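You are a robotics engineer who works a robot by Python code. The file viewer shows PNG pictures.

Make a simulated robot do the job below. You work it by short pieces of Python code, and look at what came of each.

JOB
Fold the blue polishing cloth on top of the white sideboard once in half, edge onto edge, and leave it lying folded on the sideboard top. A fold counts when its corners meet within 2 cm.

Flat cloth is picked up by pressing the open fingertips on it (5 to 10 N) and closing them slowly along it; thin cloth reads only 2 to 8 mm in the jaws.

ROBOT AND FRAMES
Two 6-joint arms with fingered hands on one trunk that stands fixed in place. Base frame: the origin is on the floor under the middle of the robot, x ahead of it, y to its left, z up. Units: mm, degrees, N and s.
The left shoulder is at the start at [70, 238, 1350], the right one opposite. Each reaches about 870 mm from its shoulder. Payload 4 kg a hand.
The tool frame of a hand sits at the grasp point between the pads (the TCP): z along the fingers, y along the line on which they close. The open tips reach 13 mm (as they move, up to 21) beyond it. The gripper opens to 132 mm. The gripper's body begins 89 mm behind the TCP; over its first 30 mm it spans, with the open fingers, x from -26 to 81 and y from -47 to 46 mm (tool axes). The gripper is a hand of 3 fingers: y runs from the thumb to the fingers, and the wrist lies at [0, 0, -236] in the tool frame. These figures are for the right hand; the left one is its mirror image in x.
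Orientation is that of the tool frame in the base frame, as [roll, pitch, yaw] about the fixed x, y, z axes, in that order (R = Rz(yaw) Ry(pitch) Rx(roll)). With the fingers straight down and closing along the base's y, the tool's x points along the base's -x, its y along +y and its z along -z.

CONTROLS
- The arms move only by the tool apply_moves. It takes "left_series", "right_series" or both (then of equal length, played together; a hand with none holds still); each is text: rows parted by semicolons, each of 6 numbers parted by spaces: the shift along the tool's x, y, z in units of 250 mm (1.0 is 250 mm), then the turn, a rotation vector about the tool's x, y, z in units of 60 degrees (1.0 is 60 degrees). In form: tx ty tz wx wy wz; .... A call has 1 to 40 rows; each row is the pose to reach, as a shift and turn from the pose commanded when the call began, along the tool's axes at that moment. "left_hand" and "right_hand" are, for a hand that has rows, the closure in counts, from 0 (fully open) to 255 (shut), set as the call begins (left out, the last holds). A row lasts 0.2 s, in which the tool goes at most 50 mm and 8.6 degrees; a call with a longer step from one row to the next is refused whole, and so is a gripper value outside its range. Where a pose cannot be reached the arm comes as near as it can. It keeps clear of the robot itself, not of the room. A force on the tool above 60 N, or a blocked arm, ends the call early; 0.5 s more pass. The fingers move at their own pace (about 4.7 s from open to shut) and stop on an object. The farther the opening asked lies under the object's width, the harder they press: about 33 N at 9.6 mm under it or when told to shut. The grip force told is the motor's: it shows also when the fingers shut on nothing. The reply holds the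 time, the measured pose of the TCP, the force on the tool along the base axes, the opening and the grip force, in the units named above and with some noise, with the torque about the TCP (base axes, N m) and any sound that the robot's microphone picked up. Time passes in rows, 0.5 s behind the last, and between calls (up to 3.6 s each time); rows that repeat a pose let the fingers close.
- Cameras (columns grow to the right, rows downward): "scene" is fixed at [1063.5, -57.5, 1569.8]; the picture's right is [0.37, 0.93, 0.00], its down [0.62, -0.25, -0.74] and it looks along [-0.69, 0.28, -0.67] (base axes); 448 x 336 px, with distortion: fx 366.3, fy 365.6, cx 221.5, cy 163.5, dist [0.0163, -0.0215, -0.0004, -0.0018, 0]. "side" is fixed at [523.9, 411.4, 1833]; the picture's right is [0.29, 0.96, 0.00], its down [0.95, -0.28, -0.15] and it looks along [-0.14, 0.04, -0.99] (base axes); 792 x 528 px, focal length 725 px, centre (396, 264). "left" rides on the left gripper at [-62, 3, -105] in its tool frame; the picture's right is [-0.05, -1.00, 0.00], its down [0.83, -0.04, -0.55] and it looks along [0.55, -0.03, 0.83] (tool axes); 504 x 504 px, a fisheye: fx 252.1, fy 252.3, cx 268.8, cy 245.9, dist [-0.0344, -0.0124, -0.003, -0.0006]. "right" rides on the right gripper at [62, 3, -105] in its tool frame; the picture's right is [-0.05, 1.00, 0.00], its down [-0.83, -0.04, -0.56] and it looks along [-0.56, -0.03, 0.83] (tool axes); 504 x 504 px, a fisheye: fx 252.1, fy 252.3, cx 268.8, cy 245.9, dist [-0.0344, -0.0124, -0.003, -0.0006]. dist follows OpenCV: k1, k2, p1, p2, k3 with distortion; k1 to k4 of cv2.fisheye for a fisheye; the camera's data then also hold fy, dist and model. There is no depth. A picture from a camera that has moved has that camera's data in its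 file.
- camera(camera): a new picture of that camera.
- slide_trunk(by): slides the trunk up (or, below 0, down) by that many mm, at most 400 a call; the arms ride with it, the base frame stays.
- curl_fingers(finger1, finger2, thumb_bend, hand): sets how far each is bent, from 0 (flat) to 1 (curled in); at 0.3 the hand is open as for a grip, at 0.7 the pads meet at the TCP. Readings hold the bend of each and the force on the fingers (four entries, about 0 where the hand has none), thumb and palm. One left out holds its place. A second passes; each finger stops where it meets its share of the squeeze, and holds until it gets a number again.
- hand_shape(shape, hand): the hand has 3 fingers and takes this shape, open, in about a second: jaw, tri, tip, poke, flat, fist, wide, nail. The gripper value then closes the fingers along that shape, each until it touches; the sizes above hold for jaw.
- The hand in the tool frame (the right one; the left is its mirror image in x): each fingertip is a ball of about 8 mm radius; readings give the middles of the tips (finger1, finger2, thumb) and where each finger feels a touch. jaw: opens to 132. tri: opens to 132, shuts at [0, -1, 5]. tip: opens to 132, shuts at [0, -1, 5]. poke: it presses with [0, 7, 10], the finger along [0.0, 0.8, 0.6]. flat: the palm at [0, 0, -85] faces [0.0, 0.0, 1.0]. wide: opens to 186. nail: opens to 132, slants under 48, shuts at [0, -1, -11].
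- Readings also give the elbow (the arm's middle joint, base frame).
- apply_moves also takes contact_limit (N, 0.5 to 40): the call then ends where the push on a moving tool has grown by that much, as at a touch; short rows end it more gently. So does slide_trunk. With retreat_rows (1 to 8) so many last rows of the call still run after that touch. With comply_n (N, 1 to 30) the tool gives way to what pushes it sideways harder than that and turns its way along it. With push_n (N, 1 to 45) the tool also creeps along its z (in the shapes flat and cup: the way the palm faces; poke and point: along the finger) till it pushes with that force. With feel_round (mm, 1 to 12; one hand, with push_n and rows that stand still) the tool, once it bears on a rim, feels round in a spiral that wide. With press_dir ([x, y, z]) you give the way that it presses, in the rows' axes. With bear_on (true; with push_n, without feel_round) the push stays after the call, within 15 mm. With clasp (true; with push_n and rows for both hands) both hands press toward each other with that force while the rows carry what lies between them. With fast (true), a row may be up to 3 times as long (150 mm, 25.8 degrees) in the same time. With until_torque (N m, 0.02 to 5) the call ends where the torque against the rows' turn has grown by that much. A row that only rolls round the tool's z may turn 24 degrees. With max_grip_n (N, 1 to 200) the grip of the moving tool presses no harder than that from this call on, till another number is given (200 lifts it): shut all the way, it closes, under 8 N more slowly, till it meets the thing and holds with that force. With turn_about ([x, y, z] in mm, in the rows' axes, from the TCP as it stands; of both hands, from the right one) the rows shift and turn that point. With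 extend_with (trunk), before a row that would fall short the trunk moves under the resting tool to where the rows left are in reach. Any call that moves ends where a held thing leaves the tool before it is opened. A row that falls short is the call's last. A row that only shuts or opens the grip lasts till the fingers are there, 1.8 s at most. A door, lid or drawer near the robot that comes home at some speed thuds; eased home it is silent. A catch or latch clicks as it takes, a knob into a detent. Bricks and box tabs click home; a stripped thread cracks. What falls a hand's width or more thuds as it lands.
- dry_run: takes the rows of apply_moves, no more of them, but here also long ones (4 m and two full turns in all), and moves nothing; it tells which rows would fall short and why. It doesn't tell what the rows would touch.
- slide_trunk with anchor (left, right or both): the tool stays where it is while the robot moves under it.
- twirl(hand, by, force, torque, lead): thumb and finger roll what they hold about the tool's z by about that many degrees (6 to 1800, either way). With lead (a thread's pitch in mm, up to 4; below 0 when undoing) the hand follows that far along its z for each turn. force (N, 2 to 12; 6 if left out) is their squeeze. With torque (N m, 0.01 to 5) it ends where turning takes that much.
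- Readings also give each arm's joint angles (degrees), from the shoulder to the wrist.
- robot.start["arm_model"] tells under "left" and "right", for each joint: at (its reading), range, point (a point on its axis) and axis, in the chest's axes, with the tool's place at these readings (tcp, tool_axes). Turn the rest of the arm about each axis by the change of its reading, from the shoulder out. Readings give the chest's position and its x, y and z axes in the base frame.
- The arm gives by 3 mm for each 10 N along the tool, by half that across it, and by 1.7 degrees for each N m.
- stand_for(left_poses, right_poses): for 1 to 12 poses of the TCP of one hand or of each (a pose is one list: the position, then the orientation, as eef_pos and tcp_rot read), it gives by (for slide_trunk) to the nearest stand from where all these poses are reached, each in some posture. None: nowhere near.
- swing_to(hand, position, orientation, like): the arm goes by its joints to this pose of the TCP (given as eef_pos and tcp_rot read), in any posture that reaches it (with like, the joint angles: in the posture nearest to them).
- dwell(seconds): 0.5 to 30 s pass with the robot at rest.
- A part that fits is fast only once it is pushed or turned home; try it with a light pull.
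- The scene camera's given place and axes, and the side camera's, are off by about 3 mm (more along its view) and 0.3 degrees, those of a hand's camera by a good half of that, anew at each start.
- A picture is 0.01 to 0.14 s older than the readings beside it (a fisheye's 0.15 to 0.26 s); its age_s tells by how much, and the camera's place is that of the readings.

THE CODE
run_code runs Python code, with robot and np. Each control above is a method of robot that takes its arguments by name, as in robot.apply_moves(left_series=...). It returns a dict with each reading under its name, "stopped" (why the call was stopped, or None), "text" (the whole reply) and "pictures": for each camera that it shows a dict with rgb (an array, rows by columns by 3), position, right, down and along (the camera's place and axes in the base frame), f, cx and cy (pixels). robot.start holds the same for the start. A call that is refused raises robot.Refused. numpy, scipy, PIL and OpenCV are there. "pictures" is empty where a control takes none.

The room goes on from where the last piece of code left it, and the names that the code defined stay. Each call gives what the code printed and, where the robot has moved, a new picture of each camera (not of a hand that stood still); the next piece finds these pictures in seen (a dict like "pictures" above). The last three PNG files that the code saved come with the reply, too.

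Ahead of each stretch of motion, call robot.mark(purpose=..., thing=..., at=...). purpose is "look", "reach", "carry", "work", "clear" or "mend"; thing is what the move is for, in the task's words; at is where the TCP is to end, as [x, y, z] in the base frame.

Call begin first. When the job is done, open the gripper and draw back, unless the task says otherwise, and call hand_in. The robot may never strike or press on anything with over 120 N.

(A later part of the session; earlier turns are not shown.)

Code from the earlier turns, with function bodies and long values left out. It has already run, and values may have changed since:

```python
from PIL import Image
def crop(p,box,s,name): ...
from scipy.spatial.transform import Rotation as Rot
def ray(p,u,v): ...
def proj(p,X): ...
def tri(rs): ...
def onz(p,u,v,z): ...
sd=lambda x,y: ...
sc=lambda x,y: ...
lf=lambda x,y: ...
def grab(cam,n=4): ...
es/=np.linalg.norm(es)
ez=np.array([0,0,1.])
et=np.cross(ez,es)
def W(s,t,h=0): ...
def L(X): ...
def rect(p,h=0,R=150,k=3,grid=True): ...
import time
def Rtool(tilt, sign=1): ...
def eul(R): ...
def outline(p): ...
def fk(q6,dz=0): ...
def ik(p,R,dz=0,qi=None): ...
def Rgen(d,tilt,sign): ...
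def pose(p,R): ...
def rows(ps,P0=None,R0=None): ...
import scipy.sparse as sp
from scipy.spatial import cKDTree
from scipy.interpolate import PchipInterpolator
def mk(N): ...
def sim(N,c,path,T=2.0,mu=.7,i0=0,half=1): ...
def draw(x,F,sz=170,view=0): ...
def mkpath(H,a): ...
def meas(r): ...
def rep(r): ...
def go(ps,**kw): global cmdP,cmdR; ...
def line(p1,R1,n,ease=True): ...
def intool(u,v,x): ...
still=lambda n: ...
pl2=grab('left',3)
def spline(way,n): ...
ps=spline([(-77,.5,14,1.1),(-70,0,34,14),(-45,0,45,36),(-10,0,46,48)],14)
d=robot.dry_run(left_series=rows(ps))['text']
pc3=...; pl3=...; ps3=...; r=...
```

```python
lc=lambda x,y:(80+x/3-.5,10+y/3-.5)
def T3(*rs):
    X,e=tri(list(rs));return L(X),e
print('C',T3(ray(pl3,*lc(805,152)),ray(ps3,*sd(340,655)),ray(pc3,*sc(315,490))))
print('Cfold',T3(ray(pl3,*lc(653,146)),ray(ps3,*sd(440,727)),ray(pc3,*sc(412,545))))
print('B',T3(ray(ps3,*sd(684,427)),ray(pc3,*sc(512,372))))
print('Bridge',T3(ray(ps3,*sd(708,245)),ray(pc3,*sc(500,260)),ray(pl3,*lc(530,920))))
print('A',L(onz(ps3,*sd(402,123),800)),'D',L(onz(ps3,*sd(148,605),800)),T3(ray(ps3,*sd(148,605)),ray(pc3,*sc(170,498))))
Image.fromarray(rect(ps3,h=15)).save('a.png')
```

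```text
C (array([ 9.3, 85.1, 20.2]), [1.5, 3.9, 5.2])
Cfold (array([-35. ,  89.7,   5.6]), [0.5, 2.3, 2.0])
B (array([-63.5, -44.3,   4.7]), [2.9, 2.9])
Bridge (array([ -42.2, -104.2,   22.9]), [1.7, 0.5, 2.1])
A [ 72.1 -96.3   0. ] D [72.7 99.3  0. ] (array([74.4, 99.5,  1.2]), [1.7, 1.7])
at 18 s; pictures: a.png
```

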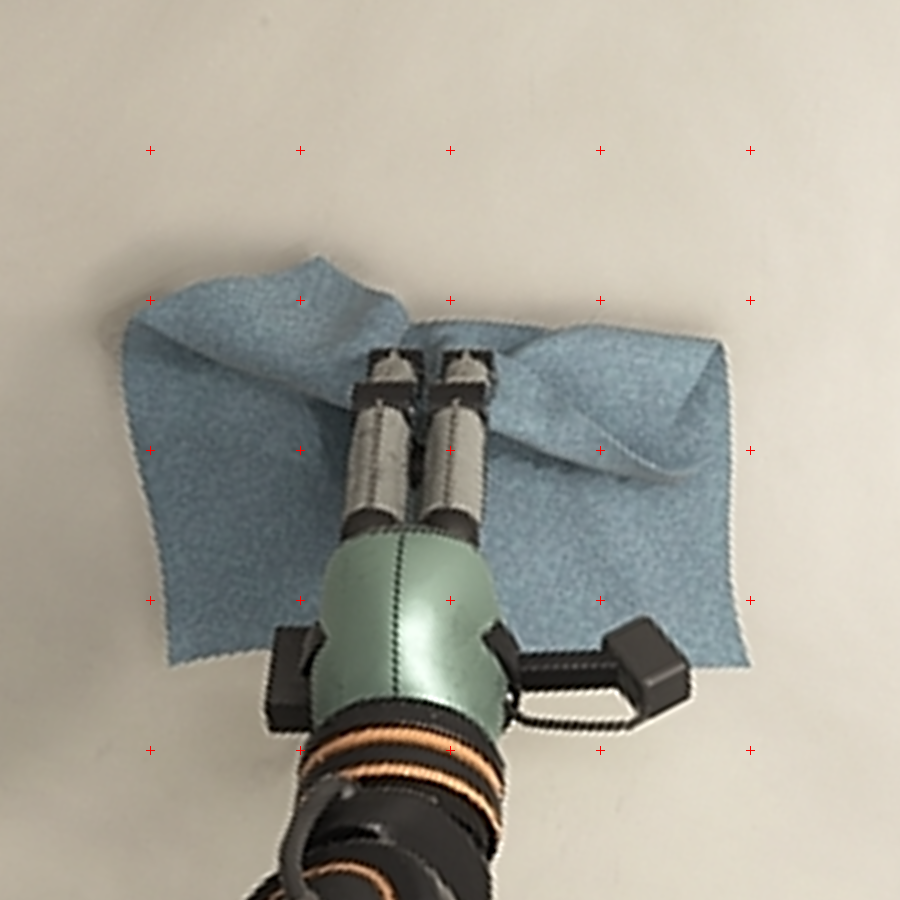

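```python
import os,copy
print(os.cpu_count())
def Rl(tilt,yaw=0,roll=0):
    # tool frame in local (s,t,h) axes; yaw>0: the B side (t<0) leads; roll>0: B side rises
    R0=np.array([[0,-1,0],[-1,0,0],[0,0,-1.]])
    return Rot.from_euler('z',yaw,degrees=True).as_matrix()@Rot.from_euler('x',-roll,degrees=True).as_matrix()@Rot.from_euler('y',tilt,degrees=True).as_matrix()@R0
BL=np.stack([es,et,ez],1);print(np.abs(BL@Rl(30)-Rtool(30,-1)).max())
def cr(a,b): return np.stack([a[:,1]*b[:,2]-a[:,2]*b[:,1],a[:,2]*b[:,0]-a[:,0]*b[:,2],a[:,0]*b[:,1]-a[:,1]*b[:,0]],1)
dot=lambda a,b:np.einsum('ij,ij->i',a,b)
class Cl:
    def __init__(s,N,c,diag,mut,mus,shear,dih):
        s.par=(N,round(c,1),diag,round(mut,2),round(mus,2),shear,dih);s.N=N;s.mut=mut;s.mus=mus;s.dih=dih
        g=np.linspace(-97,97,N);Sg,Tg=np.meshgrid(g,g,indexing='ij')
        S2=Sg-13*np.exp(-((Tg+17)/48)**2)*(97-Sg)/194+6*-np.exp(-((Tg+55)/35)**2)*(97+Sg)/194
        T2=Tg-16*np.exp(-((Sg+8)/50)**2)*(97-Tg)/194-6*(1-(Sg/97)**4)*(97+Tg)/194
        X=np.stack([S2.ravel(),T2.ravel(),0*Sg.ravel()],1);F=[]
        for i in range(N-1):
            for j in range(N-1):
                a,b,c_,d=i*N+j,(i+1)*N+j,(i+1)*N+j+1,i*N+j+1
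                dg=diag if diag<2 else (i+j+diag)%2
                F+=[(a,b,c_),(a,c_,d)] if dg==0 else [(a,b,d),(b,c_,d)]
        F=np.array(F);ed={}
        for f in F:
            for k in range(3): ed.setdefault(tuple(sorted((f[k],f[(k+1)%3]))),[]).append(f[(k+2)%3])
        E=np.array(list(ed));H=np.array([(a,b,*o) for (a,b),o in ed.items() if len(o)==2]);n=N*N;h=194/(N-1);s.h=h
        a,b,c_,d=[X[H[:,k]] for k in range(4)];cot=lambda u,v:dot(u,v)/np.linalg.norm(cr(u,v),axis=1)
        c1,c2,c3,c4=cot(b-a,c_-a),cot(b-a,d-a),cot(a-b,c_-b),cot(a-b,d-b)
        K=np.stack([c3+c4,c1+c2,-c1-c3,-c2-c4],1);Ar=(np.linalg.norm(cr(b-a,c_-a),axis=1)+np.linalg.norm(cr(b-a,d-a),axis=1))/2
        s.K=sp.csr_matrix((K.ravel(),(np.repeat(np.arange(len(H)),4),H.ravel())),shape=(len(H),n));s.Kt=s.K.T.tocsr();s.kb=9810*c**3/h**2/Ar;s.le=np.linalg.norm(b-a,axis=1)
        s.l0=np.linalg.norm(X[E[:,0]]-X[E[:,1]],axis=1);ne=len(E)
        s.D=sp.csr_matrix((np.r_[np.ones(ne),-np.ones(ne)],(np.tile(np.arange(ne),2),np.r_[E[:,0],E[:,1]])));s.Dt=s.D.T.tocsr()
        k=(11000/h)**2;df=abs(E[:,0]-E[:,1]);s.k=np.where((df==1)|(df==N),k,k*shear);s.dt=min(4e-4,1.2/np.sqrt(6*k+128*9810*c**3/h**4))
        s.X=X;s.F=F;s.x=X.copy();s.x[:,2]=.6*np.exp(-((X[:,0]+77)/15)**2);s.v=0*X;s.cen0=X[F].mean(1);s.it=0;s.pin=None
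        near=np.where((s.cen0[:,0]<-15))[0];bs=np.array([[4,1,1],[1,4,1],[1,1,4],[2,2,2.]])/6
        s.Sm=sp.csr_matrix((np.tile(bs.ravel(),len(near)),(np.repeat(np.arange(4*len(near)),3),np.repeat(F[near],4,0).ravel())),shape=(4*len(near),n))
        s.pose=np.array([-77,0,13,0,0,0.])
    def bary(s,p):
        for f in s.F:
            w=np.linalg.solve(np.r_[s.X[f,:2].T,[[1,1,1]]],[p[0],p[1],1])
            if w.min()>-1e-6:
                o=np.zeros(len(s.X));o[f]=w;return o
    def step(s,sph=None,rad=None,fx=None,tgt=None):
        x,v,F,dt=s.x,s.v,s.F,s.dt
        d=s.D@x;l=np.sqrt(dot(d,d));d/=l[:,None]
        kx=s.K@x;kb=s.kb
        if s.dih:
            u=np.clip(np.sqrt(dot(kx,kx))/(2*s.le),1e-3,.9);kb=kb*np.arcsin(u)/u/np.sqrt(1-u*u)
        f=-(s.Dt@(d*(s.k*(l-s.l0+dt*.25*dot(s.D@v,d)))[:,None]))-s.Kt@(kx*kb[:,None])-8*v;f[:,2]-=9810
        if s.it%8==0:
            cen=x[F].mean(1);m=cKDTree(x).sparse_distance_matrix(cKDTree(cen),s.h*.85,output_type='ndarray')
            vi,fi=m['i'],m['j'];w=s.X[vi]-s.cen0[fi];ok=dot(w,w)>s.h**2;vi,fi=vi[ok],fi[ok]
            a=x[F[fi,0]];e1=x[F[fi,1]]-a;e2=x[F[fi,2]]-a;nn=cr(e1,e2);a2=np.sqrt(dot(nn,nn));nn/=a2[:,None];w=x[vi]-a
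            b1=dot(cr(w,e2),nn)/a2;b2=dot(cr(e1,w),nn)/a2;ds_=dot(w,nn)
            ok=(b1>-.1)&(b2>-.1)&(b1+b2<1.1)&(abs(ds_)<4);vi,fi,b1,b2=vi[ok],fi[ok],b1[ok],b2[ok];s.nn=nn[ok]*np.sign(ds_[ok])[:,None];nc=s.nc=len(vi)
            if nc: s.J=sp.csr_matrix((np.stack([np.ones(nc),b1+b2-1,-b1,-b2],1).ravel(),np.c_[vi,F[fi]].ravel(),np.arange(nc+1)*4),shape=(nc,len(x)));s.Jt=s.J.T
        if s.nc:
            nn=s.nn;pe=2.2-dot(s.J@x,nn);rv=s.J@v;vn=dot(rv,nn);fn=np.maximum(0,(1.5e5*pe-100*vn))*(pe>0);vt=rv-vn[:,None]*nn;sv=np.sqrt(dot(vt,vt))+1e-9
            f+=s.Jt@(fn[:,None]*nn-vt*np.minimum(s.mus*fn/sv,.2/dt)[:,None])
        if sph is not None:
            if s.it%16==0:
                y=s.Sm@x;ii,s.sj=np.where(np.linalg.norm(y[:,None]-sph[None],axis=2)<rad+4);s.Sn=s.Sm[ii];s.Snt=s.Sn.T
            w=s.Sn@x-sph[s.sj];l=np.sqrt(dot(w,w));f+=s.Snt@(w*(1.5e5*np.maximum(0,rad[s.sj]-l)/l)[:,None])
        if fx is not None: f+=fx
        v+=dt*f
        dv=np.maximum(0,-x[:,2]/dt-v[:,2]);v[:,2]+=dv;sv=np.hypot(v[:,0],v[:,1])+1e-9;v[:,:2]*=np.maximum(0,1-s.mut*dv/sv)[:,None]
        if tgt is not None: v[s.pin]=(tgt-x[s.pin])/dt
        x+=dt*v;s.it+=1
    def spheres(s,tips):
        dr=np.array([[0,13,-19],[0,13,-19],[0,-9,-24.]])
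        return np.r_[tips,tips+dr*.5,tips+dr],np.r_[[8.]*6,[9.5]*3]
    def pinch(s):
        t0=np.array([[-12,24.6,5],[12,24.6,5],[0,-24.7,5.]]);t1=np.array([[-12,1.9,5],[12,4.9,5],[0,-5.8,5.]]);R=Rl(0);p=s.pose[:3]
        Bm=np.array([s.bary(p+R@t) for t in t0+[[0,0,0],[0,0,0],[0,-1,0]]]);n=int(.5/s.dt);up=np.zeros_like(s.x);up[:,2]=14000*np.exp(-((s.X[:,0]+77)/14)**2)*(abs(s.X[:,1])<30)
        for i in range(n+200):
            a=min(1,i/n);tp=t0+(t1-t0)*a;sph,rad=s.spheres(tp);sph=sph@R.T+p;g=sph[:3]*[1,1,0]
            s.step(sph,rad,Bm.T@(1e6*(g-Bm@s.x)-300*(Bm@s.v))+up*(a<.2))
        s.pin=np.where((abs(s.X[:,1])<max(14,s.h*.8))&(s.X[:,0]<-50))[0];s.lc=(s.x[s.pin]-p)@R;s.tips=t1;s.Bm=Bm;s.bl=(Bm@s.x-p)@R
    def move(s,way,T,hold=True,open_=0):
        way=np.array([s.pose]+[tuple(w)+(0,)*(6-len(w)) for w in way],float)
        u=np.r_[0,np.cumsum(np.linalg.norm(np.diff(way,axis=0),axis=1)+1e-6)];n=int(T/s.dt);a=np.linspace(0,1,n);PP=PchipInterpolator(u/u[-1],way)(.5*a+.5*a*a*(3-2*a))
        Rs=Rot.from_euler('yxz',PP[:,[3,5,4]]*[1,-1,1],degrees=True).as_matrix()@Rl(0);sph,rad=s.spheres(s.tips);t0=s.tips.copy()
        for i in range(n):
            R=Rs[i];p=PP[i,:3]
            if open_: s.tips=t0+np.array([[0,1,0],[0,1,0],[0,-1,0]])*open_/2*i/n;sph,rad=s.spheres(s.tips)
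            if hold: s.step(sph@R.T+p,rad,s.Bm.T@(5e5*(s.bl@R.T+p-s.Bm@s.x)),s.lc@R.T+p)
            else: s.step(sph@R.T+p,rad)
        s.pose=way[-1]
    def corners(s): N=s.N;return s.x[[N*N-N,0,N-1,N*N-1]]  # A,B,C,D
def drawc(c_,sz=170,view=0): return draw(c_.x,c_.F,sz,view)
obs=np.array([[73,-96,0],[-63,-44,3],[9,85,18],[73,99,0.]])
def trial(seed):
    g=np.random.default_rng(seed)
    c_=Cl(int(g.choice([9,10,11,12,13,15])),g.uniform(10,24),int(g.choice([0,1,1,1,2,3])),g.uniform(.3,1),g.uniform(.3,1),float(g.choice([1,1,.1,.02])),int(g.choice([0,0,1])))
    c_.pinch();c_.x1=c_.x.copy();c_.move([(-70,0,32,14),(-45,0,43,36),(-10.5,-1,41,48)],1.2);c_.move([c_.pose],.2)
    c_.err=np.linalg.norm(c_.corners()-obs,axis=1);return c_
t0=time.time();ens=[]
while time.time()-t0<80:
    c_=trial(len(ens));ens.append(c_);print(len(ens)-1,c_.par,c_.err,c_.corners()[1:3].ravel())
def sheet(ims,w=6):
    ims=list(ims)+[0*ims[0]]*(-len(ims)%w);return Image.fromarray(np.vstack([np.hstack(ims[i:i+w]) for i in range(0,len(ims),w)]))
sheet([drawc(c_) for c_ in ens if np.isfinite(c_.x).all()][:48],8).save('a.png')
```

```text
] [-19.8 -85.5   4.4 -47.2  66.6   0. ]
5 (13, 21.3, 2, 0.66, 0.5, 0.02, 0) [22.2 14.4 46.2 21.5] [-68.1 -57.2   0.  -34.5  87.5   2.7]
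6 (11, 14.8, 1, 0.56, 0.56, 1.0, 1) [16.7 54.5 79.4 13.6] [-31.4 -87.9   9.5 -66.5  65.8   2.8]
7 (15, 22.6, 1, 0.84, 0.46, 1.0, 0) [12.3 56.7 30.4 10.2] [-27.1 -87.6   8.5 -19.8  94.2  20.3]
8 (13, 23.8, 1, 0.52, 0.85, 0.1, 1) [13.1 63.2 54.5  9.6] [-34.2 -92.8  31.  -37.5  90.7  45.8]
9 (11, 14.0, 3, 0.72, 0.84, 0.1, 1) [ 5.6 13.6 73.8 14.9] [-75.3 -39.1   0.  -50.5  45.2   0. ]
10 (13, 12.9, 3, 0.88, 0.4, 0.02, 0) [22.2  6.7 90.  21.1] [-63.  -50.   -0.  -75.   58.1   0. ]
11 (9, 17.0, 0, 0.72, 0.32, 1.0, 0) [11.  40.9 12.8 37.5] [-61.2 -82.4  16.9   9.1  83.9   5.3]
12 (12, 23.3, 1, 0.43, 0.43, 0.1, 0) [12.4 52.8 22.8  6.3] [-38.3 -90.   10.7 -11.8  92.   12. ]
13 (15, 22.0, 3, 0.87, 0.48, 1.0, 0) [10.2 73.5 27.9 10.7] [-37.4 -92.   52.4 -17.3  93.8  20.5]
14 (9, 15.1, 2, 0.79, 0.9, 1.0, 0) [29.7 40.8 44.1 25.9] [-47.  -77.8  19.4  12.9  44.1   2.1]
15 (15, 21.4, 2, 0.54, 0.33, 1.0, 0) [ 7.8 83.7 12.7  9.5] [-19.4 -94.9  53.2  -2.2  90.4  20.5]
16 (12, 16.0, 1, 0.37, 0.54, 1.0, 0) [ 7.  48.8 21.3  3.5] [-42.2 -87.   12.9 -11.1  90.7  13.9]
17 (13, 12.3, 3, 0.69, 0.56, 1.0, 0) [ 7.  50.4 19.3  9. ] [-36.2 -83.9  18.2  10.   71.6   4.1]
18 (15, 20.0, 1, 0.5, 0.36, 0.02, 1) [21.8 39.1 35.2 19.7] [-65.7 -80.4  17.1 -18.7  94.8  37.4]
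19 (12, 23.0, 1, 0.49, 0.34, 1.0, 0) [ 8.8 52.2 27.   3.1] [-39.4 -89.1  14.5 -17.   92.   17.3]
20 (15, 16.5, 1, 0.39, 0.67, 1.0, 0) [16.9 49.1 33.3  5.4] [-41.4 -86.6  14.5 -22.7  90.1   9. ]
21 (10, 18.5, 2, 0.8, 0.36, 1.0, 0) [ 4.5 53.1 59.2  4.1] [-30.4 -85.6   8.3 -38.3  51.7   5.8]
22 (13, 12.8, 1, 0.36, 0.76, 1.0, 0) [13.2 61.7 21.4  4.9] [-16.3 -84.4   4.7 -10.   90.1   9.5]
23 (9, 19.0, 2, 0.39, 0.38, 1.0, 0) [79.  75.8 23.1 36. ] [ -2.8 -89.6   9.5 -10.   94.   27.6]
24 (11, 15.7, 1, 0.7, 0.65, 1.0, 0) [13.1 70.5 19.1  3.8] [-13.3 -90.5  21.2  15.5  76.5   2.2]
25 (12, 10.0, 0, 0.45, 0.56, 1.0, 0) [ 4.7 18.1 38.6  9.5] [-56.2 -60.5   0.  -25.8  79.4   2.1]
26 (15, 13.3, 1, 0.35, 0.8, 0.02, 1) [19.  10.8 59.9 16.1] [-63.2 -54.3   0.  -48.6  81.6   1.8]
27 (9, 14.4, 2, 0.38, 0.53, 1.0, 1) [83.4 77.6 70.7 37.5] [  0.3 -88.5   7.9 -30.9  29.5   0. ]
28 (12, 22.4, 3, 0.84, 0.32, 1.0, 0) [ 9.5 55.1 23.9  6.1] [-35.9 -89.8  17.5 -13.   93.9  15.5]
29 (15, 17.1, 0, 0.66, 0.49, 0.1, 0) [13.9 55.4 23.  14. ] [-26.6 -85.7   4.8 -11.7  88.4   8.6]
30 (9, 16.0, 1, 0.36, 0.71, 1.0, 1) [114.3  67.2  32.9  66. ] [ -9.7 -84.9   0.  -18.3  91.5  35.1]
31 (12, 10.9, 3, 0.77, 0.63, 1.0, 1) [ 6.5 41.8 55.7  4.5] [-38.7 -75.7  15.3 -37.9  61.6  36.9]
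32 (15, 18.0, 0, 0.56, 0.53, 0.1, 1) [13.  84.9 20.6 14.6] [ -4.9 -94.6  38.8 -10.   88.7  10.9]
33 (15, 18.0, 1, 0.94, 0.48, 0.1, 0) [17.  57.6 34.1 16.2] [-23.5 -86.    4.7 -22.   88.2   4. ]
34 (9, 22.2, 0, 0.47, 0.76, 1.0, 0) [28.3 66.  25.5 70.6] [-51.1 -91.7  47.1 -10.8  88.4   2.4]
35 (9, 16.4, 1, 0.95, 0.96, 1.0, 0) [27.  54.2 18.2 21.4] [-40.1 -89.5  21.5  -7.9  91.8  17.6]
36 (11, 15.6, 1, 0.93, 0.58, 0.02, 1) [ 22.6  20.4 101.5  22.5] [-71.1 -62.5  -0.  -83.8  48.2  -0. ]
37 (9, 19.3, 2, 0.35, 0.79, 1.0, 0) [79.1 75.6 25.  36.2] [ -2.9 -89.5   9.1 -11.8  94.1  28.6]
38 (10, 13.5, 1, 0.8, 0.74, 1.0, 1) [ 6.2 47.6 31.1  3.1] [-32.2 -80.3   2.3 -20.5  93.5  22.5]
39 (15, 17.6, 1, 0.4, 0.51, 0.02, 0) [20.9 38.4 58.4 17.3] [-44.9 -77.8   0.  -47.6  84.4   3.4]
40 (12, 19.7, 2, 0.96, 0.34, 1.0, 1) [ 8.6 56.8 24.6  7. ] [-36.6 -90.1  23.2 -14.5  90.4  13.3]
41 (12, 20.8, 3, 0.39, 0.88, 1.0, 1) [ 9.9 88.5 19.2  3.9] [-13.3 -94.2  56.2  19.2  84.9  34.3]
42 (9, 16.1, 2, 0.9, 0.79, 1.0, 0) [27.4 54.2 21.2 21.6] [-24.7 -80.   16.4  -9.5  93.6  23.7]
43 (12, 10.6, 1, 0.31, 0.89, 1.0, 0) [42.3 46.3 55.9 34. ] [-36.7 -82.    0.  -46.8  81.   20.1]
44 (13, 13.6, 0, 0.58, 0.98, 0.1, 0) [10.8 60.  57.   9.3] [-18.1 -83.7   4.3 -44.1  74.7  -0. ]
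45 (15, 17.4, 1, 0.83, 0.87, 0.1, 0) [15.8 56.8 35.  15.1] [-24.4 -85.6   4.7 -23.   88.1   4. ]
46 (12, 11.1, 3, 0.49, 0.74, 1.0, 1) [ 6.7 45.2 17.5  4.5] [-39.7 -82.2   9.6  -3.4  88.7   6.2]
47 (9, 20.6, 2, 0.63, 0.37, 1.0, 1) [35.9 61.5 13.8 25.3] [-47.1 -80.1  50.2  21.3  80.2  21.8]
48 (9, 18.3, 1, 0.66, 0.79, 0.02, 0) [21.1 13.7 65.8 18.3] [-67.4 -56.7   0.  -54.8  77.    4. ]
49 (9, 18.3, 1, 0.57, 0.74, 0.02, 0) [20.6 32.1 66.7 17.1] [-46.  -71.1   0.  -55.8  76.4   4.8]
50 (13, 21.7, 2, 0.68, 0.98, 0.02, 0) [22.4 14.9 46.2 21.7] [-68.2 -57.7   0.  -34.5  87.6   2.6]
51 (11, 14.3, 3, 0.48, 0.46, 0.02, 1) [17.4 14.3 40.9 11.5] [-73.7 -53.    0.  -28.   77.6   2.1]
52 (15, 18.0, 1, 0.66, 0.3, 1.0, 0) [11.3 55.6 20.2  7.8] [-27.6 -86.7   7.4  -8.8  91.1  10.7]
53 (13, 20.1, 0, 0.53, 0.95, 1.0, 0) [ 6.3 59.9 26.9 11. ] [-21.8 -87.5   4.2 -15.8  92.4  10.8]
54 (10, 17.3, 1, 0.36, 0.7, 0.02, 0) [23.1 24.5 96.1 30.4] [-60.8 -57.5  23.4 -82.2  55.7  11.3]
55 (15, 22.2, 2, 0.45, 0.46, 0.1, 0) [11.8 68.2 34.5 13.9] [-19.4 -93.3  21.  -24.4  93.1  14.3]
56 (11, 10.2, 2, 0.99, 0.81, 1.0, 0) [ 5.2 28.7 90.6  7.2] [-38.4 -52.5  15.1 -42.4  10.9   8.8]
57 (9, 16.6, 2, 0.89, 0.54, 1.0, 0) [28.2 53.  18.1 22.4] [-26.  -79.2  16.9  -8.   91.1  16.1]
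58 (12, 22.3, 1, 0.47, 0.45, 0.1, 1) [13.3 39.7 51.4  6.5] [-62.2 -81.3  16.7 -39.1  90.1  35.4]
59 (13, 21.6, 1, 0.38, 0.56, 1.0, 0) [14.6 63.5 28.4  5.4] [-15.7 -86.4   4.9 -18.4  91.8  14.9]
60 (10, 10.4, 1, 0.34, 0.99, 0.02, 1) [ 11.5  26.7 111.6  13.7] [-51.6 -68.1   4.7 -91.4  37.8   5.7]
61 (11, 20.8, 1, 0.77, 0.8, 1.0, 0) [ 17.3  65.3 101.9  11.3] [-21.3 -91.5  19.4 -85.1  50.1  -0. ]
62 (11, 20.5, 1, 0.85, 0.5, 1.0, 1) [ 16.9  63.2 102.9  10.1] [-22.7 -89.9  19.  -85.9  49.5   0. ]
63 (11, 23.9, 1, 0.44, 0.65, 1.0, 0) [42.1 58.1  2.8 24.8] [-36.6 -91.9  22.6   7.3  85.6  15.9]
64 (12, 17.3, 3, 0.35, 0.52, 0.1, 1) [ 9.9 18.8 20.2  7.6] [-68.  -62.    4.3  -6.9  89.4   6.5]
65 (10, 17.3, 0, 0.56, 0.46, 0.02, 1) [ 11.5  20.6 102.6  20.4] [-83.4 -46.2   1.2 -84.9  47.8   0. ]
66 (15, 19.7, 3, 0.35, 0.74, 0.02, 0) [19.  27.  45.3 21.3] [-75.3 -60.9  20.1 -35.8  91.4  14.7]
67 (13, 11.8, 1, 0.66, 0.51, 0.1, 0) [10.1 48.1 26.2  8.7] [-29.  -78.1   2.8 -13.4  87.5   4.8]
68 (11, 21.9, 1, 0.77, 0.74, 0.02, 1) [22.3 23.9 35.2 20.4] [-71.3 -66.2   0.  -21.1  92.4  34.5]
69 (9, 17.4, 1, 0.91, 0.81, 0.02, 0) [22.8 10.  82.4 20.3] [-64.5 -53.4  -0.  -68.5  63.7   0. ]
70 (12, 20.1, 1, 0.53, 0.98, 0.02, 1) [21.9 23.7 36.3 19.2] [-71.2 -66.1  -0.  -24.3  90.    4.5]
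71 (15, 17.4, 1, 0.83, 0.74, 0.1, 0) [15.8 56.8 35.1 15.1] [-24.4 -85.6   4.7 -23.   88.    4.1]
72 (15, 10.1, 3, 0.46, 0.38, 1.0, 1) [ 5.1 46.2 60.7 15.2] [-33.9 -79.7   6.3 -47.5  70.5   1.2]
73 (13, 14.2, 1, 0.49, 0.99, 0.1, 0) [ 9.3 50.2 27.6  8.8] [-32.2 -83.   10.1 -15.   86.8   4.4]
74 (10, 17.3, 3, 0.77, 0.77, 1.0, 0) [ 2.5 59.3 34.2  1.9] [-42.8 -85.8  39.9 -24.   93.6  20.5]
75 (12, 12.1, 1, 0.76, 0.78, 0.1, 1) [14.2 46.7 71.9  9.2] [-39.2 -84.2   4.1 -55.1  57.8   0. ]
76 (12, 23.8, 2, 0.78, 0.8, 0.02, 0) [22.6 42.  60.5 23. ] [-73.3 -78.7  24.4 -51.1  83.7  11.5]
77 (9, 17.7, 2, 0.47, 0.53, 0.02, 0) [18.6 24.  70.5 16.3] [-78.  -62.4   0.  -58.3  73.8   0. ]
78 (13, 22.8, 1, 0.66, 0.89, 1.0, 0) [11.5 62.5 26.8  5.2] [-17.6 -86.9   5.1 -16.4  93.2  19.1]
79 (9, 11.0, 3, 0.95, 0.33, 0.1, 0) [ 8.  25.4 77.6  4.4] [-59.9 -63.7  18.8 -63.   62.4   0. ]
80 (15, 10.3, 2, 0.33, 0.72, 1.0, 0) [16.2 37.2 61.8 16.2] [-42.8 -73.6  12.8 -48.9  73.    0. ]
81 (9, 13.0, 1, 0.94, 0.73, 1.0, 0) [29.8 42.3 17.1 21.9] [-22.  -53.9   5.4  -5.6  88.4   9.7]
82 (13, 22.0, 3, 0.45, 0.99, 0.1, 0) [ 9.9 61.9 27.  11.2] [-26.1 -91.6  17.3 -13.8  89.8   4.4]
83 (13, 10.6, 1, 0.74, 0.52, 1.0, 0) [ 8.9 43.6 19.9  4.5] [-34.5 -75.9  11.3  -8.4  89.5   9.5]
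84 (12, 22.6, 2, 0.82, 0.92, 1.0, 0) [ 8.6 52.5 22.8  6.9] [-38.  -88.3  15.9 -12.4  90.3  11.9]
85 (13, 16.6, 0, 0.62, 0.63, 1.0, 1) [ 6.1 60.7 34.7 10.5] [-21.5 -88.2   5.2 -23.7  90.2   7.5]
86 (15, 12.5, 1, 0.73, 0.56, 1.0, 0) [12.  53.7 42.7  5.2] [-28.3 -84.9   5.3 -31.4  85.7   4.2]
at 18 s; pictures: a.png
```

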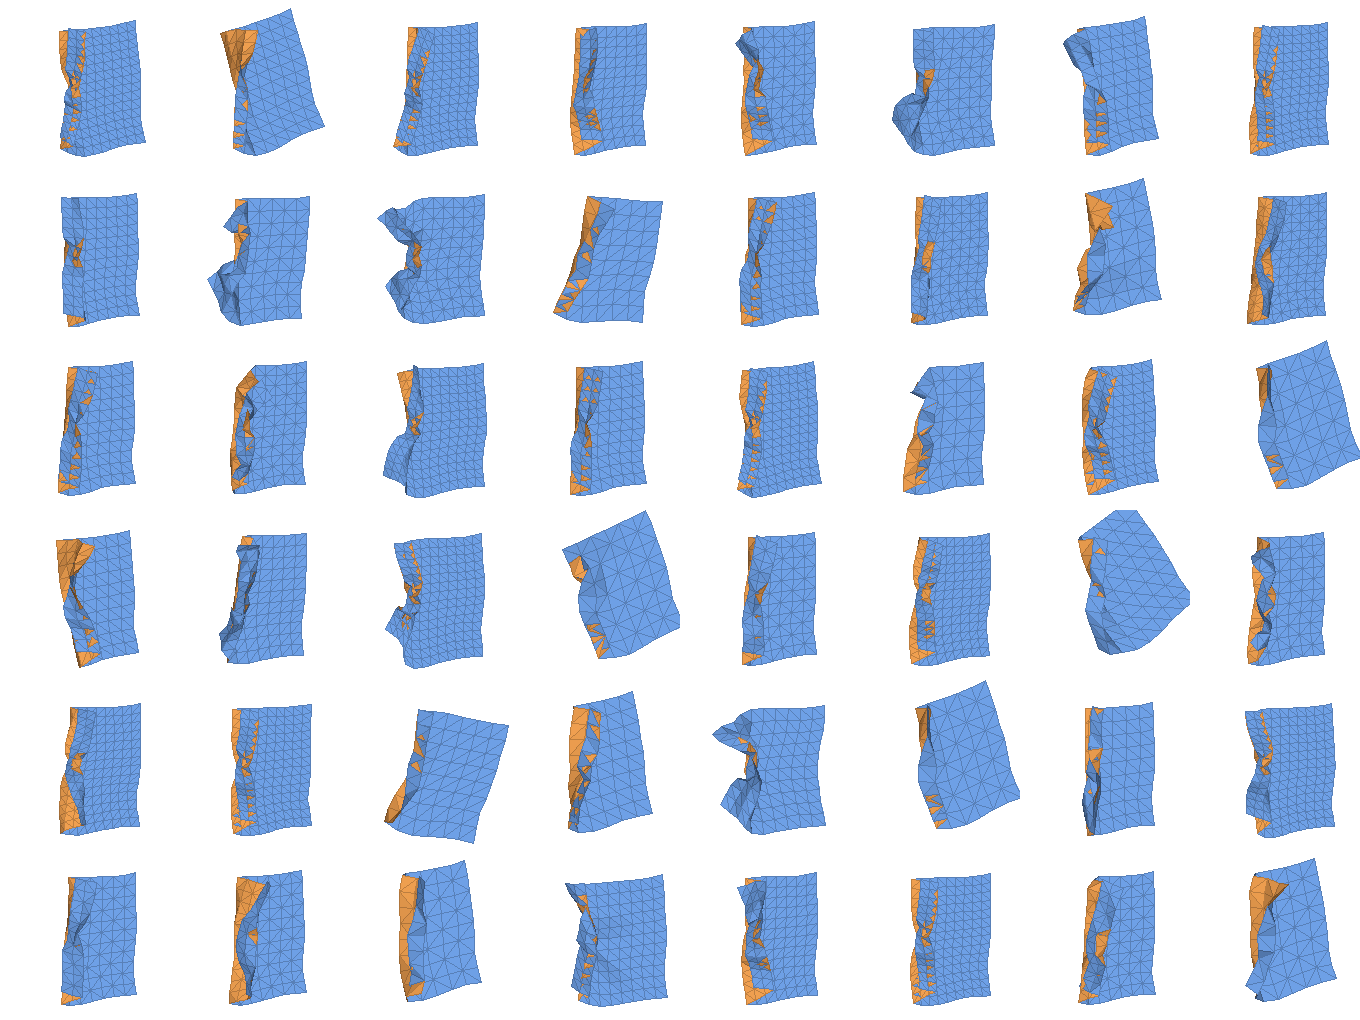

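```python
print(os.cpu_count())
def force_state(c0):
    s=copy.deepcopy(c0);N=s.N;n=N*N;I=np.eye(n)
    def edgept(s0,j): 
        u=(s0+97)/s.h;i=int(u);return I[i*N+j]*(1-u+i)+I[(i+1)*N+j]*(u-i)
    Bm=np.array([I[n-N],I[0],I[N-1],I[n-1],edgept(-33,0),edgept(-25,N-1)])
    tg=np.array([[73,-96,0],[-63,-44,3],[-3,86,30],[73,99,0.],[-42,-104,23],[-35,90,6]])
    R=Rl(48);p=s.pose[:3];sph,rad=s.spheres(s.tips);y0=Bm@s.x;m=int(.5/s.dt)
    for i in range(m):
        a=min(1,i/m*1.4);g=y0+(tg-y0)*a;g[2,2]+=25*np.sin(np.pi*a)
        s.step(sph@R.T+p,rad,s.Bm.T@(5e5*(s.bl@R.T+p-s.Bm@s.x))+Bm.T@(4e4*(g-Bm@s.x)-200*(Bm@s.v)),s.lc@R.T+p)
    s.move([s.pose],.4);s.err=np.linalg.norm(Bm@s.x-tg,axis=1);return s
t0=time.time();good=[]
for i,c_ in enumerate(ens):
    if c_.err[0]>26 or c_.err[3]>26: continue
    s_=force_state(c_)
    if s_.err[1]<20 and s_.err[2]<38: good.append(s_);print(i,s_.par,s_.err)
print(time.time()-t0)
sheet([drawc(c_) for c_ in good],8).save('a.png')
```

```text
2
3 (13, 13.3, 0, 0.86, 0.71, 1.0, 0) [ 6.3 16.3 32.   9.2 30.  13.6]
9 (11, 14.0, 3, 0.72, 0.84, 0.1, 1) [ 3.3  4.5 27.4  7.   6.7  7.1]
25 (12, 10.0, 0, 0.45, 0.56, 1.0, 0) [ 4.4 18.7 32.9  8.3  9.8 15.6]
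51 (11, 14.3, 3, 0.48, 0.46, 0.02, 1) [17.  12.7 29.3 11.8 16.4 18.9]
60 (10, 10.4, 1, 0.34, 0.99, 0.02, 1) [19.6 10.9 37.5 16.3 26.8 26.5]
79 (9, 11.0, 3, 0.95, 0.33, 0.1, 0) [ 6.4 19.9 34.9  3.3 12.  19.6]
37.69249701499939
at 18 s; pictures: a.png
```

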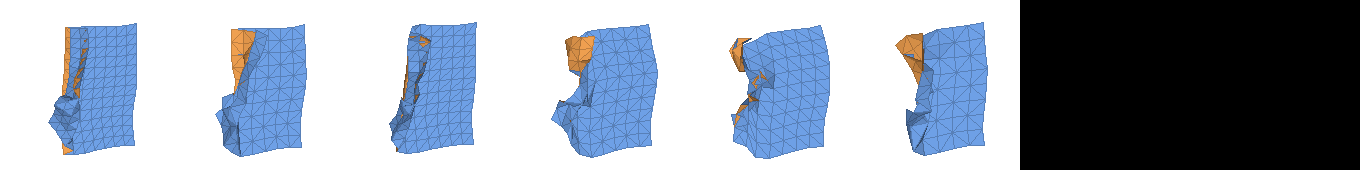

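```python
pool=[ens[i] for i in (5,25,26,51,64,66,68,70)]+good[:2]
end=(52,0,22,48,0,0)
strat={'plain':[(25,0,34,50),end],
'low':[(5,0,27,50),(30,0,23,50),end],
'tilt75':[(10,0,60,78),(40,0,50,70),end],
'yaw':[(0,0,38,50,45,0),(25,0,28,50,35,0),end],
'yawroll':[(0,0,42,50,25,25),(15,0,36,50,50,5),(35,0,28,50,30,-10),end],
'toB':[(0,-35,32,50,15,0),(25,-35,26,50,15,0),end],
'toC':[(0,35,34,50,15,0),(25,35,26,50,15,0),end],
'backyaw':[(-40,-10,32,50,30,0),(-10,-5,26,50,30,0),(25,0,26,50,10,0),end]}
def runstrat(c0,way,rel=True):
    s=copy.deepcopy(c0);s.move(way,1.4);a=s.corners().copy()
    if rel:
        p=s.pose;s.move([p+[8,0,10,0,0,0],p+[50,0,35,0,0,0]],.6,hold=False,open_=60)
    return s,a
t0=time.time();ims=[]
for k,w in strat.items():
    o=[runstrat(c_,w) for c_ in pool];ims+=[drawc(s,136) for s,_ in o]
    print(k,'B',np.array([np.linalg.norm(s.corners()[0]-s.corners()[1]) for s,a in o]).round(),'C',np.array([np.linalg.norm(s.corners()[2]-s.corners()[3]) for s,a in o]).round(),round(time.time()-t0))
sheet(ims,10).save('a.png')
```

```text
plain B [65. 67. 84. 45. 66. 57. 30. 62. 66. 76.] C [65. 56. 77. 39. 54. 84. 51. 86. 59.  5.] 11
low B [ 64.  73.  81. 157.  66.  71.  46.  83.  54.  76.] C [ 65.  90.  83. 120.  54.  83.  56.  79.  70.   5.] 23
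tilt75 B [65. 62. 82. 81. 63. 30. 27. 75. 45. 81.] C [65. 59. 73. 42. 54. 85. 29. 51. 48. 21.] 34
yaw B [65. 60. 95. 57. 64. 29. 58. 55. 48. 79.] C [ 65. 111.  84.  40.  54.  84.  31.  57.  98.  39.] 46
yawroll B [ 65.  59. 100.  39.  64.  29.  22.  55.  45.  75.] C [65. 94. 83. 26. 54. 84. 15. 53. 90.  3.] 59
toB B [ 64.  67.  78. 102.  66.  32.  79.  54.  58.  81.] C [ 65.  77.  86. 105.  54.  85.  61.  52.  75.   8.] 72
toC B [ 66.  42.  96. 127.  68.  53. 106.  61.  58.  88.] C [ 65.  61.  80. 125.  55.  84.  64.  84.  40.   2.] 85
backyaw B [ 64.  66.  85. 175.  65.  84.  74.  83.  63.  89.] C [65. 88. 57. 78. 54. 83. 63. 78. 79. 90.] 98
at 18 s; pictures: a.png
```

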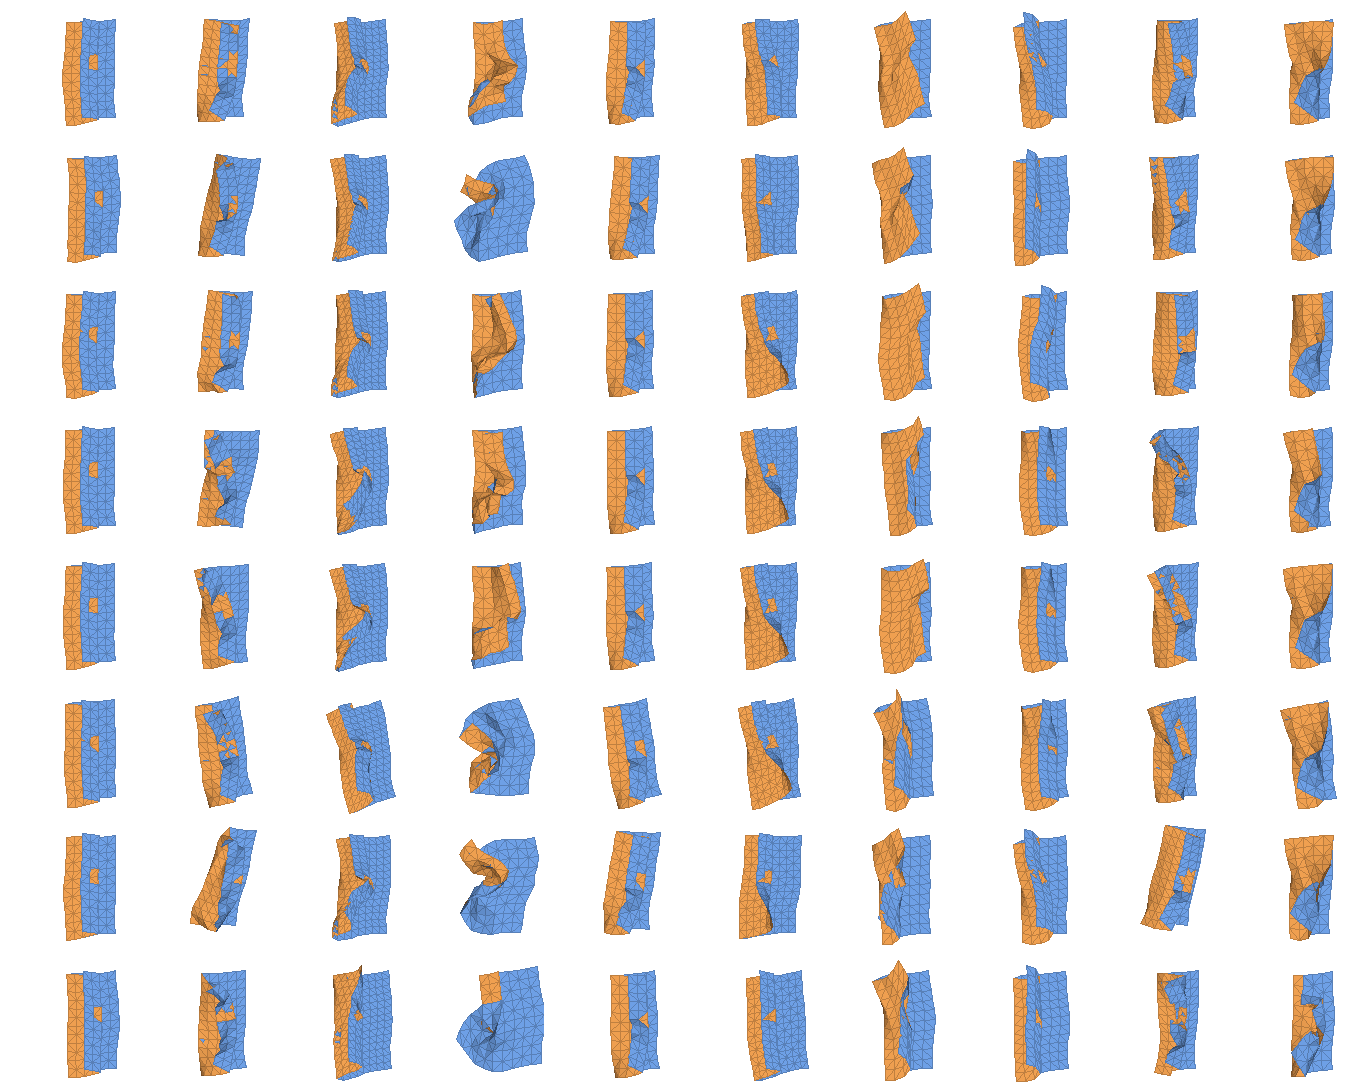

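```python
def spl(way,n):
    way=np.array(way,float)
    u=np.r_[0,np.cumsum(np.linalg.norm(np.diff(way*[1,1,1,1.5,1.5,1.5],axis=0),axis=1))];ip=PchipInterpolator(u/u[-1],way)
    a=np.arange(1,n+1)/n;a=.5*a+.5*a*a*(3-2*a)
    return [(W(*w[:3]),BL@Rl(*w[3:])) for w in ip(a)]
def look():
    global pl,psd,pc
    pl=grab('left',3);psd=grab('side',3);pc=grab('scene',3)
    crop(pl,(80,10,504,400),3,'a.png');Image.fromarray(rect(psd,h=3)).save('b.png');crop(pc,(270,120,440,250),6,'c.png')
cur=(-10,0,46,48,0,0)
def mv(way,n,purpose='work',**kw):
    global cur,r
    ps=spl([cur]+way,n)
    d=robot.dry_run(left_series=rows(ps))['text']
    if not d.startswith('every row'): print(d);return False
    robot.mark(purpose=purpose,thing='blue polishing cloth',at=[float(x) for x in ps[-1][0]])
    r=go(ps,**kw);cur=way[-1];return True
if mv([(5,0,43,55,20,6),(24,0,38,56,28,0)],9): look()
```

```text
time_s: 24.1
left_eef_pos: [466.2, 508.2, 835.8]
left_tcp_rot: [123.8, 0.0, 163.3]
left_wrist_force: [-0.5, -0.2, 0.4]
left_torque: [0.04, -0.02, -0.01]
left_finger_gap: 0.0
left_grip_force: 32.8
left_shape: jaw
left_bend: [0.72, 0.72, 0.7]
left_finger forces: [0.0, 0.0, 0.0, 0.1, 0.1, 0.0]
left_fingertips: [[-12.5, 2.7, 6.2], [12.6, 3.2, 4.5], [-0.1, -5.8, 4.4]]
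left_joint angles: [-0.8, 18.4, 0.0, 106.5, -35.6, -89.0, 71.5]
left_elbow: [98.1, 339.0, 917.5]
left joints allow a turn about the tool's z of: [240.0, -100.0]
trunk travel left (down, up): [-666.0, 274.0]
chest position: [2.4, 0.3, 1220.1]
chest axes: [[1.0, 0.0, -0.0018], [0.0, 1.0, -0.0005], [0.0018, 0.0005, 1.0]]
TCP local [24.  -0.5 35.8] tips local [[ 12.3   7.5  34.6]
 [ 25.  -14.2  36. ]
 [ 23.6  -0.6  28.5]]
at 25 s; pictures: scene, left, side, a.png, b.png, c.png
```

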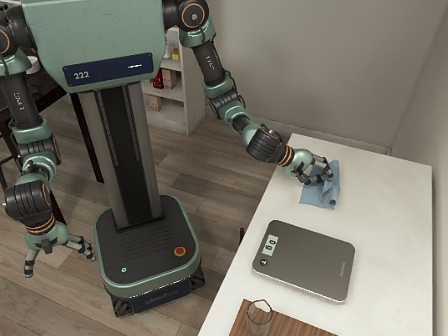

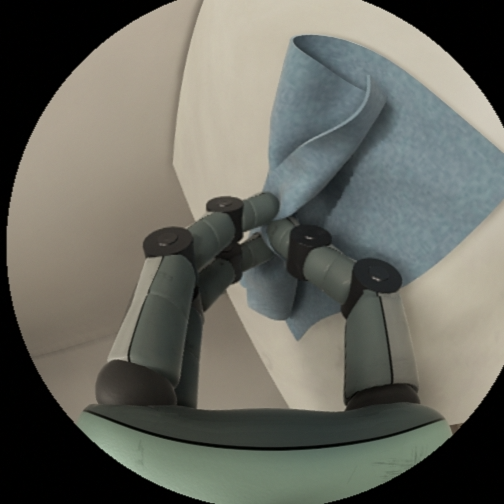

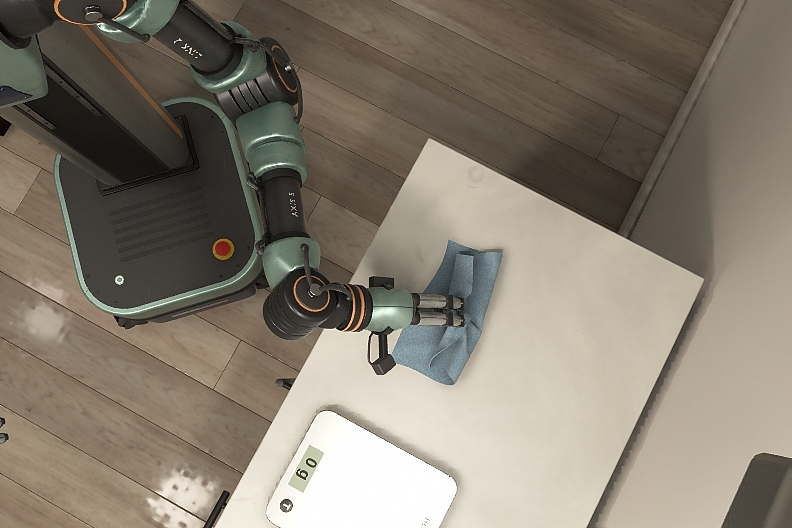

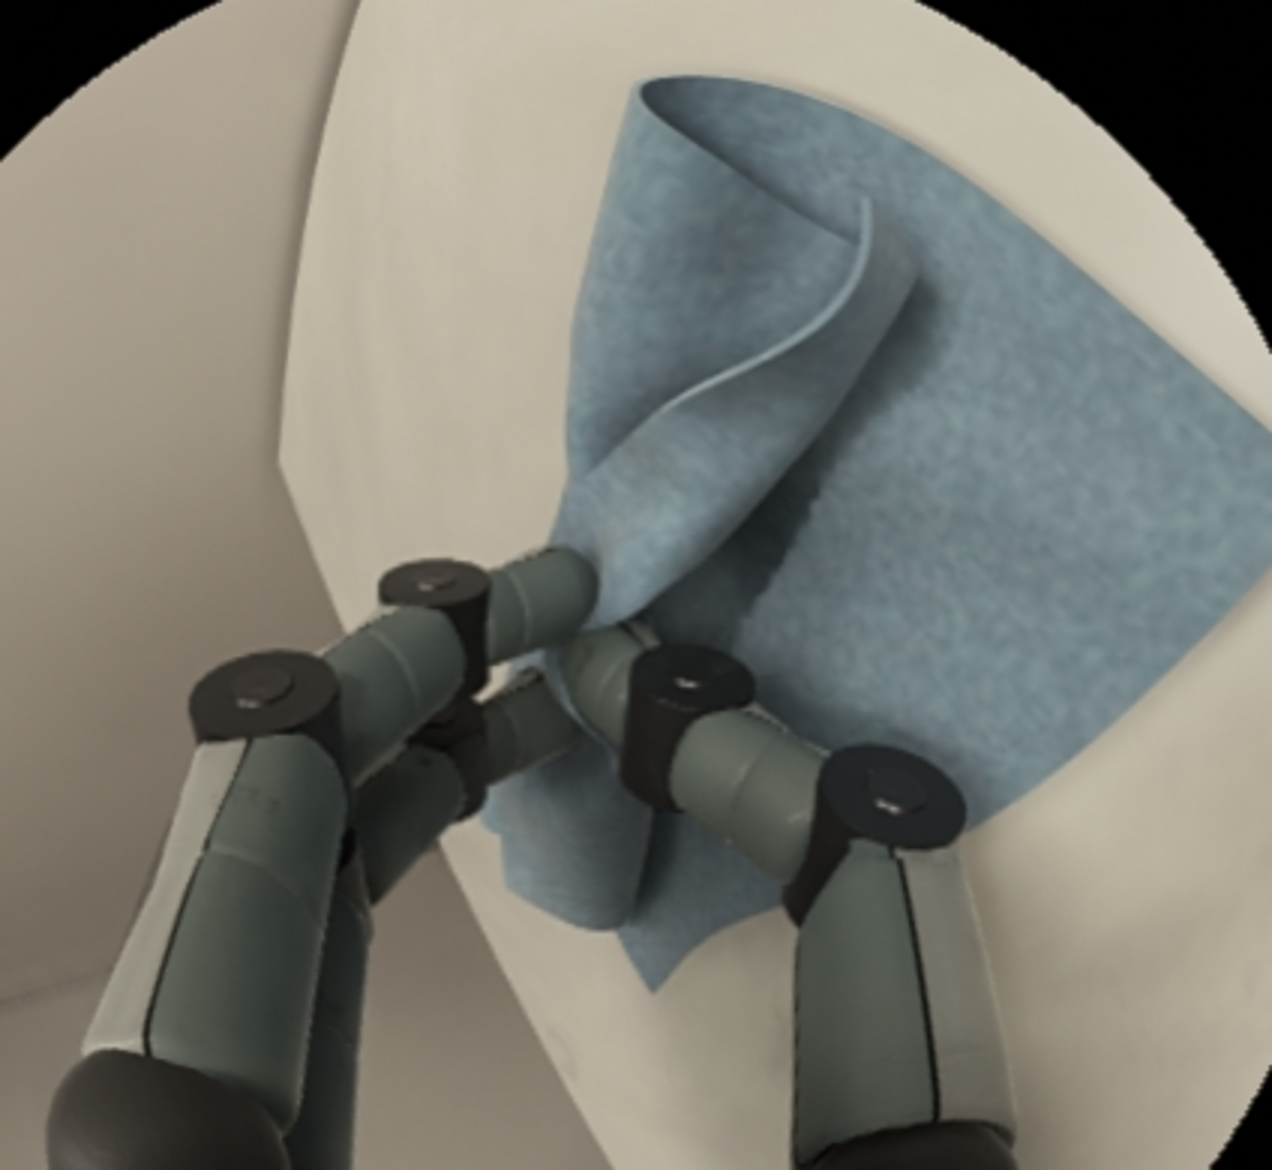

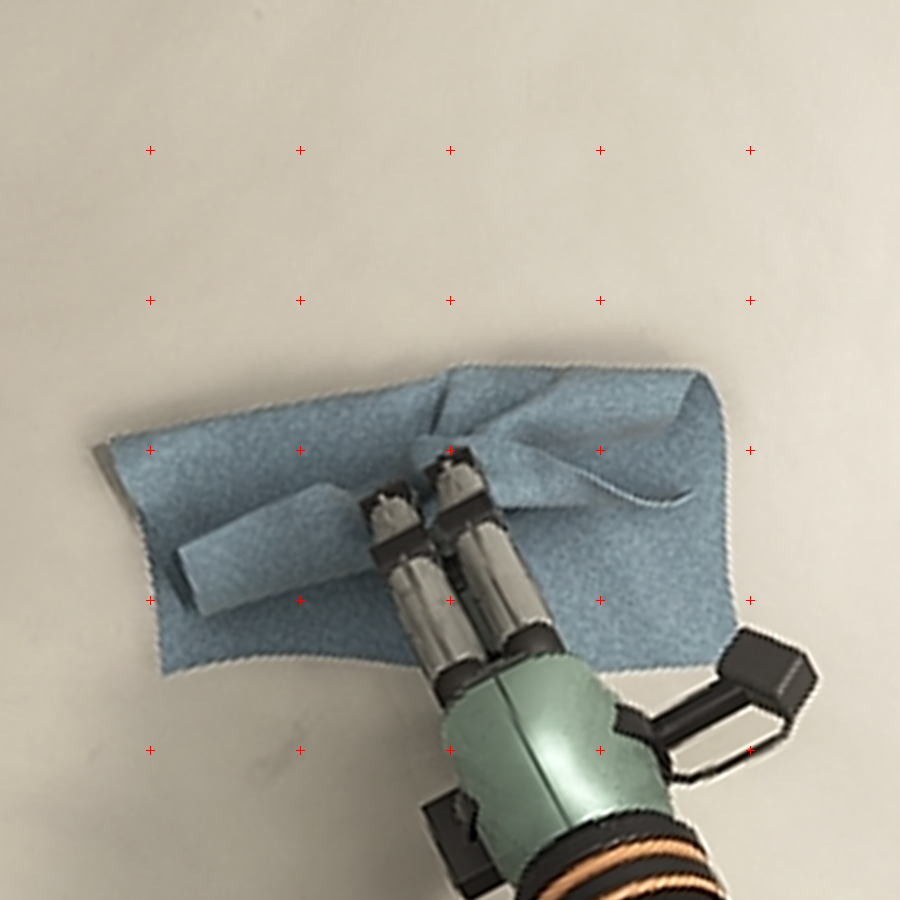

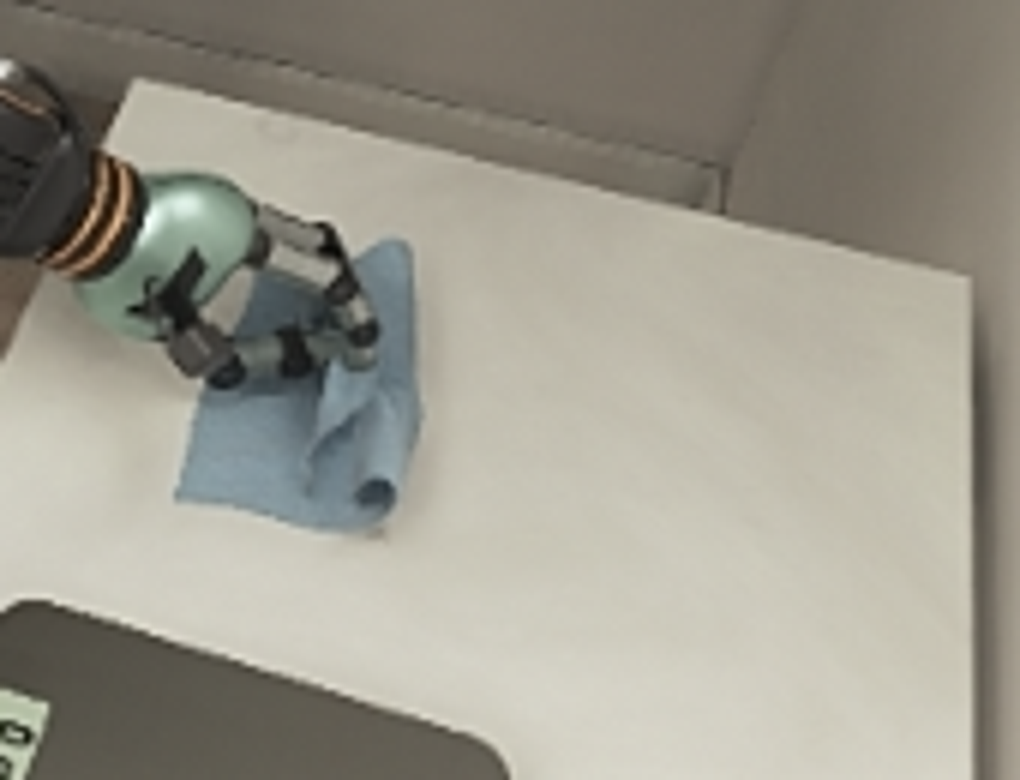

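```python
if mv([(35,1,33,54,13,0),(44,2,27,52,1,0)],8): look()
```

```text
time_s: 30.7
left_eef_pos: [453.3, 492.2, 823.7]
left_tcp_rot: [128.0, 0.2, 136.3]
left_wrist_force: [0.5, 0.5, -0.6]
left_torque: [-0.04, 0.02, 0.04]
left_finger_gap: 0.0
left_grip_force: 33.3
left_shape: jaw
left_bend: [0.72, 0.72, 0.7]
left_finger forces: [0.0, 0.0, 0.0, 0.0, 0.0, 0.1]
left_fingertips: [[-12.5, 2.7, 6.2], [12.6, 3.5, 4.6], [-0.1, -5.8, 4.4]]
left_joint angles: [-18.9, 37.8, 0.0, 118.8, -12.4, -72.2, 69.8]
left_elbow: [18.2, 433.0, 974.9]
left joints allow a turn about the tool's z of: [240.0, -100.0]
trunk travel left (down, up): [-666.0, 274.0]
chest position: [1.8, 0.7, 1220.1]
chest axes: [[1.0, 0.0, -0.0014], [0.0, 1.0, -0.0007], [0.0014, 0.0007, 1.0]]
TCP local [44.4  1.5 23.7] tips local [[ 37.7  13.9  22.1]
 [ 38.8 -11.2  23.6]
 [ 44.5   1.6  16.4]]
at 32 s; pictures: scene, left, side, a.png, b.png, c.png
```

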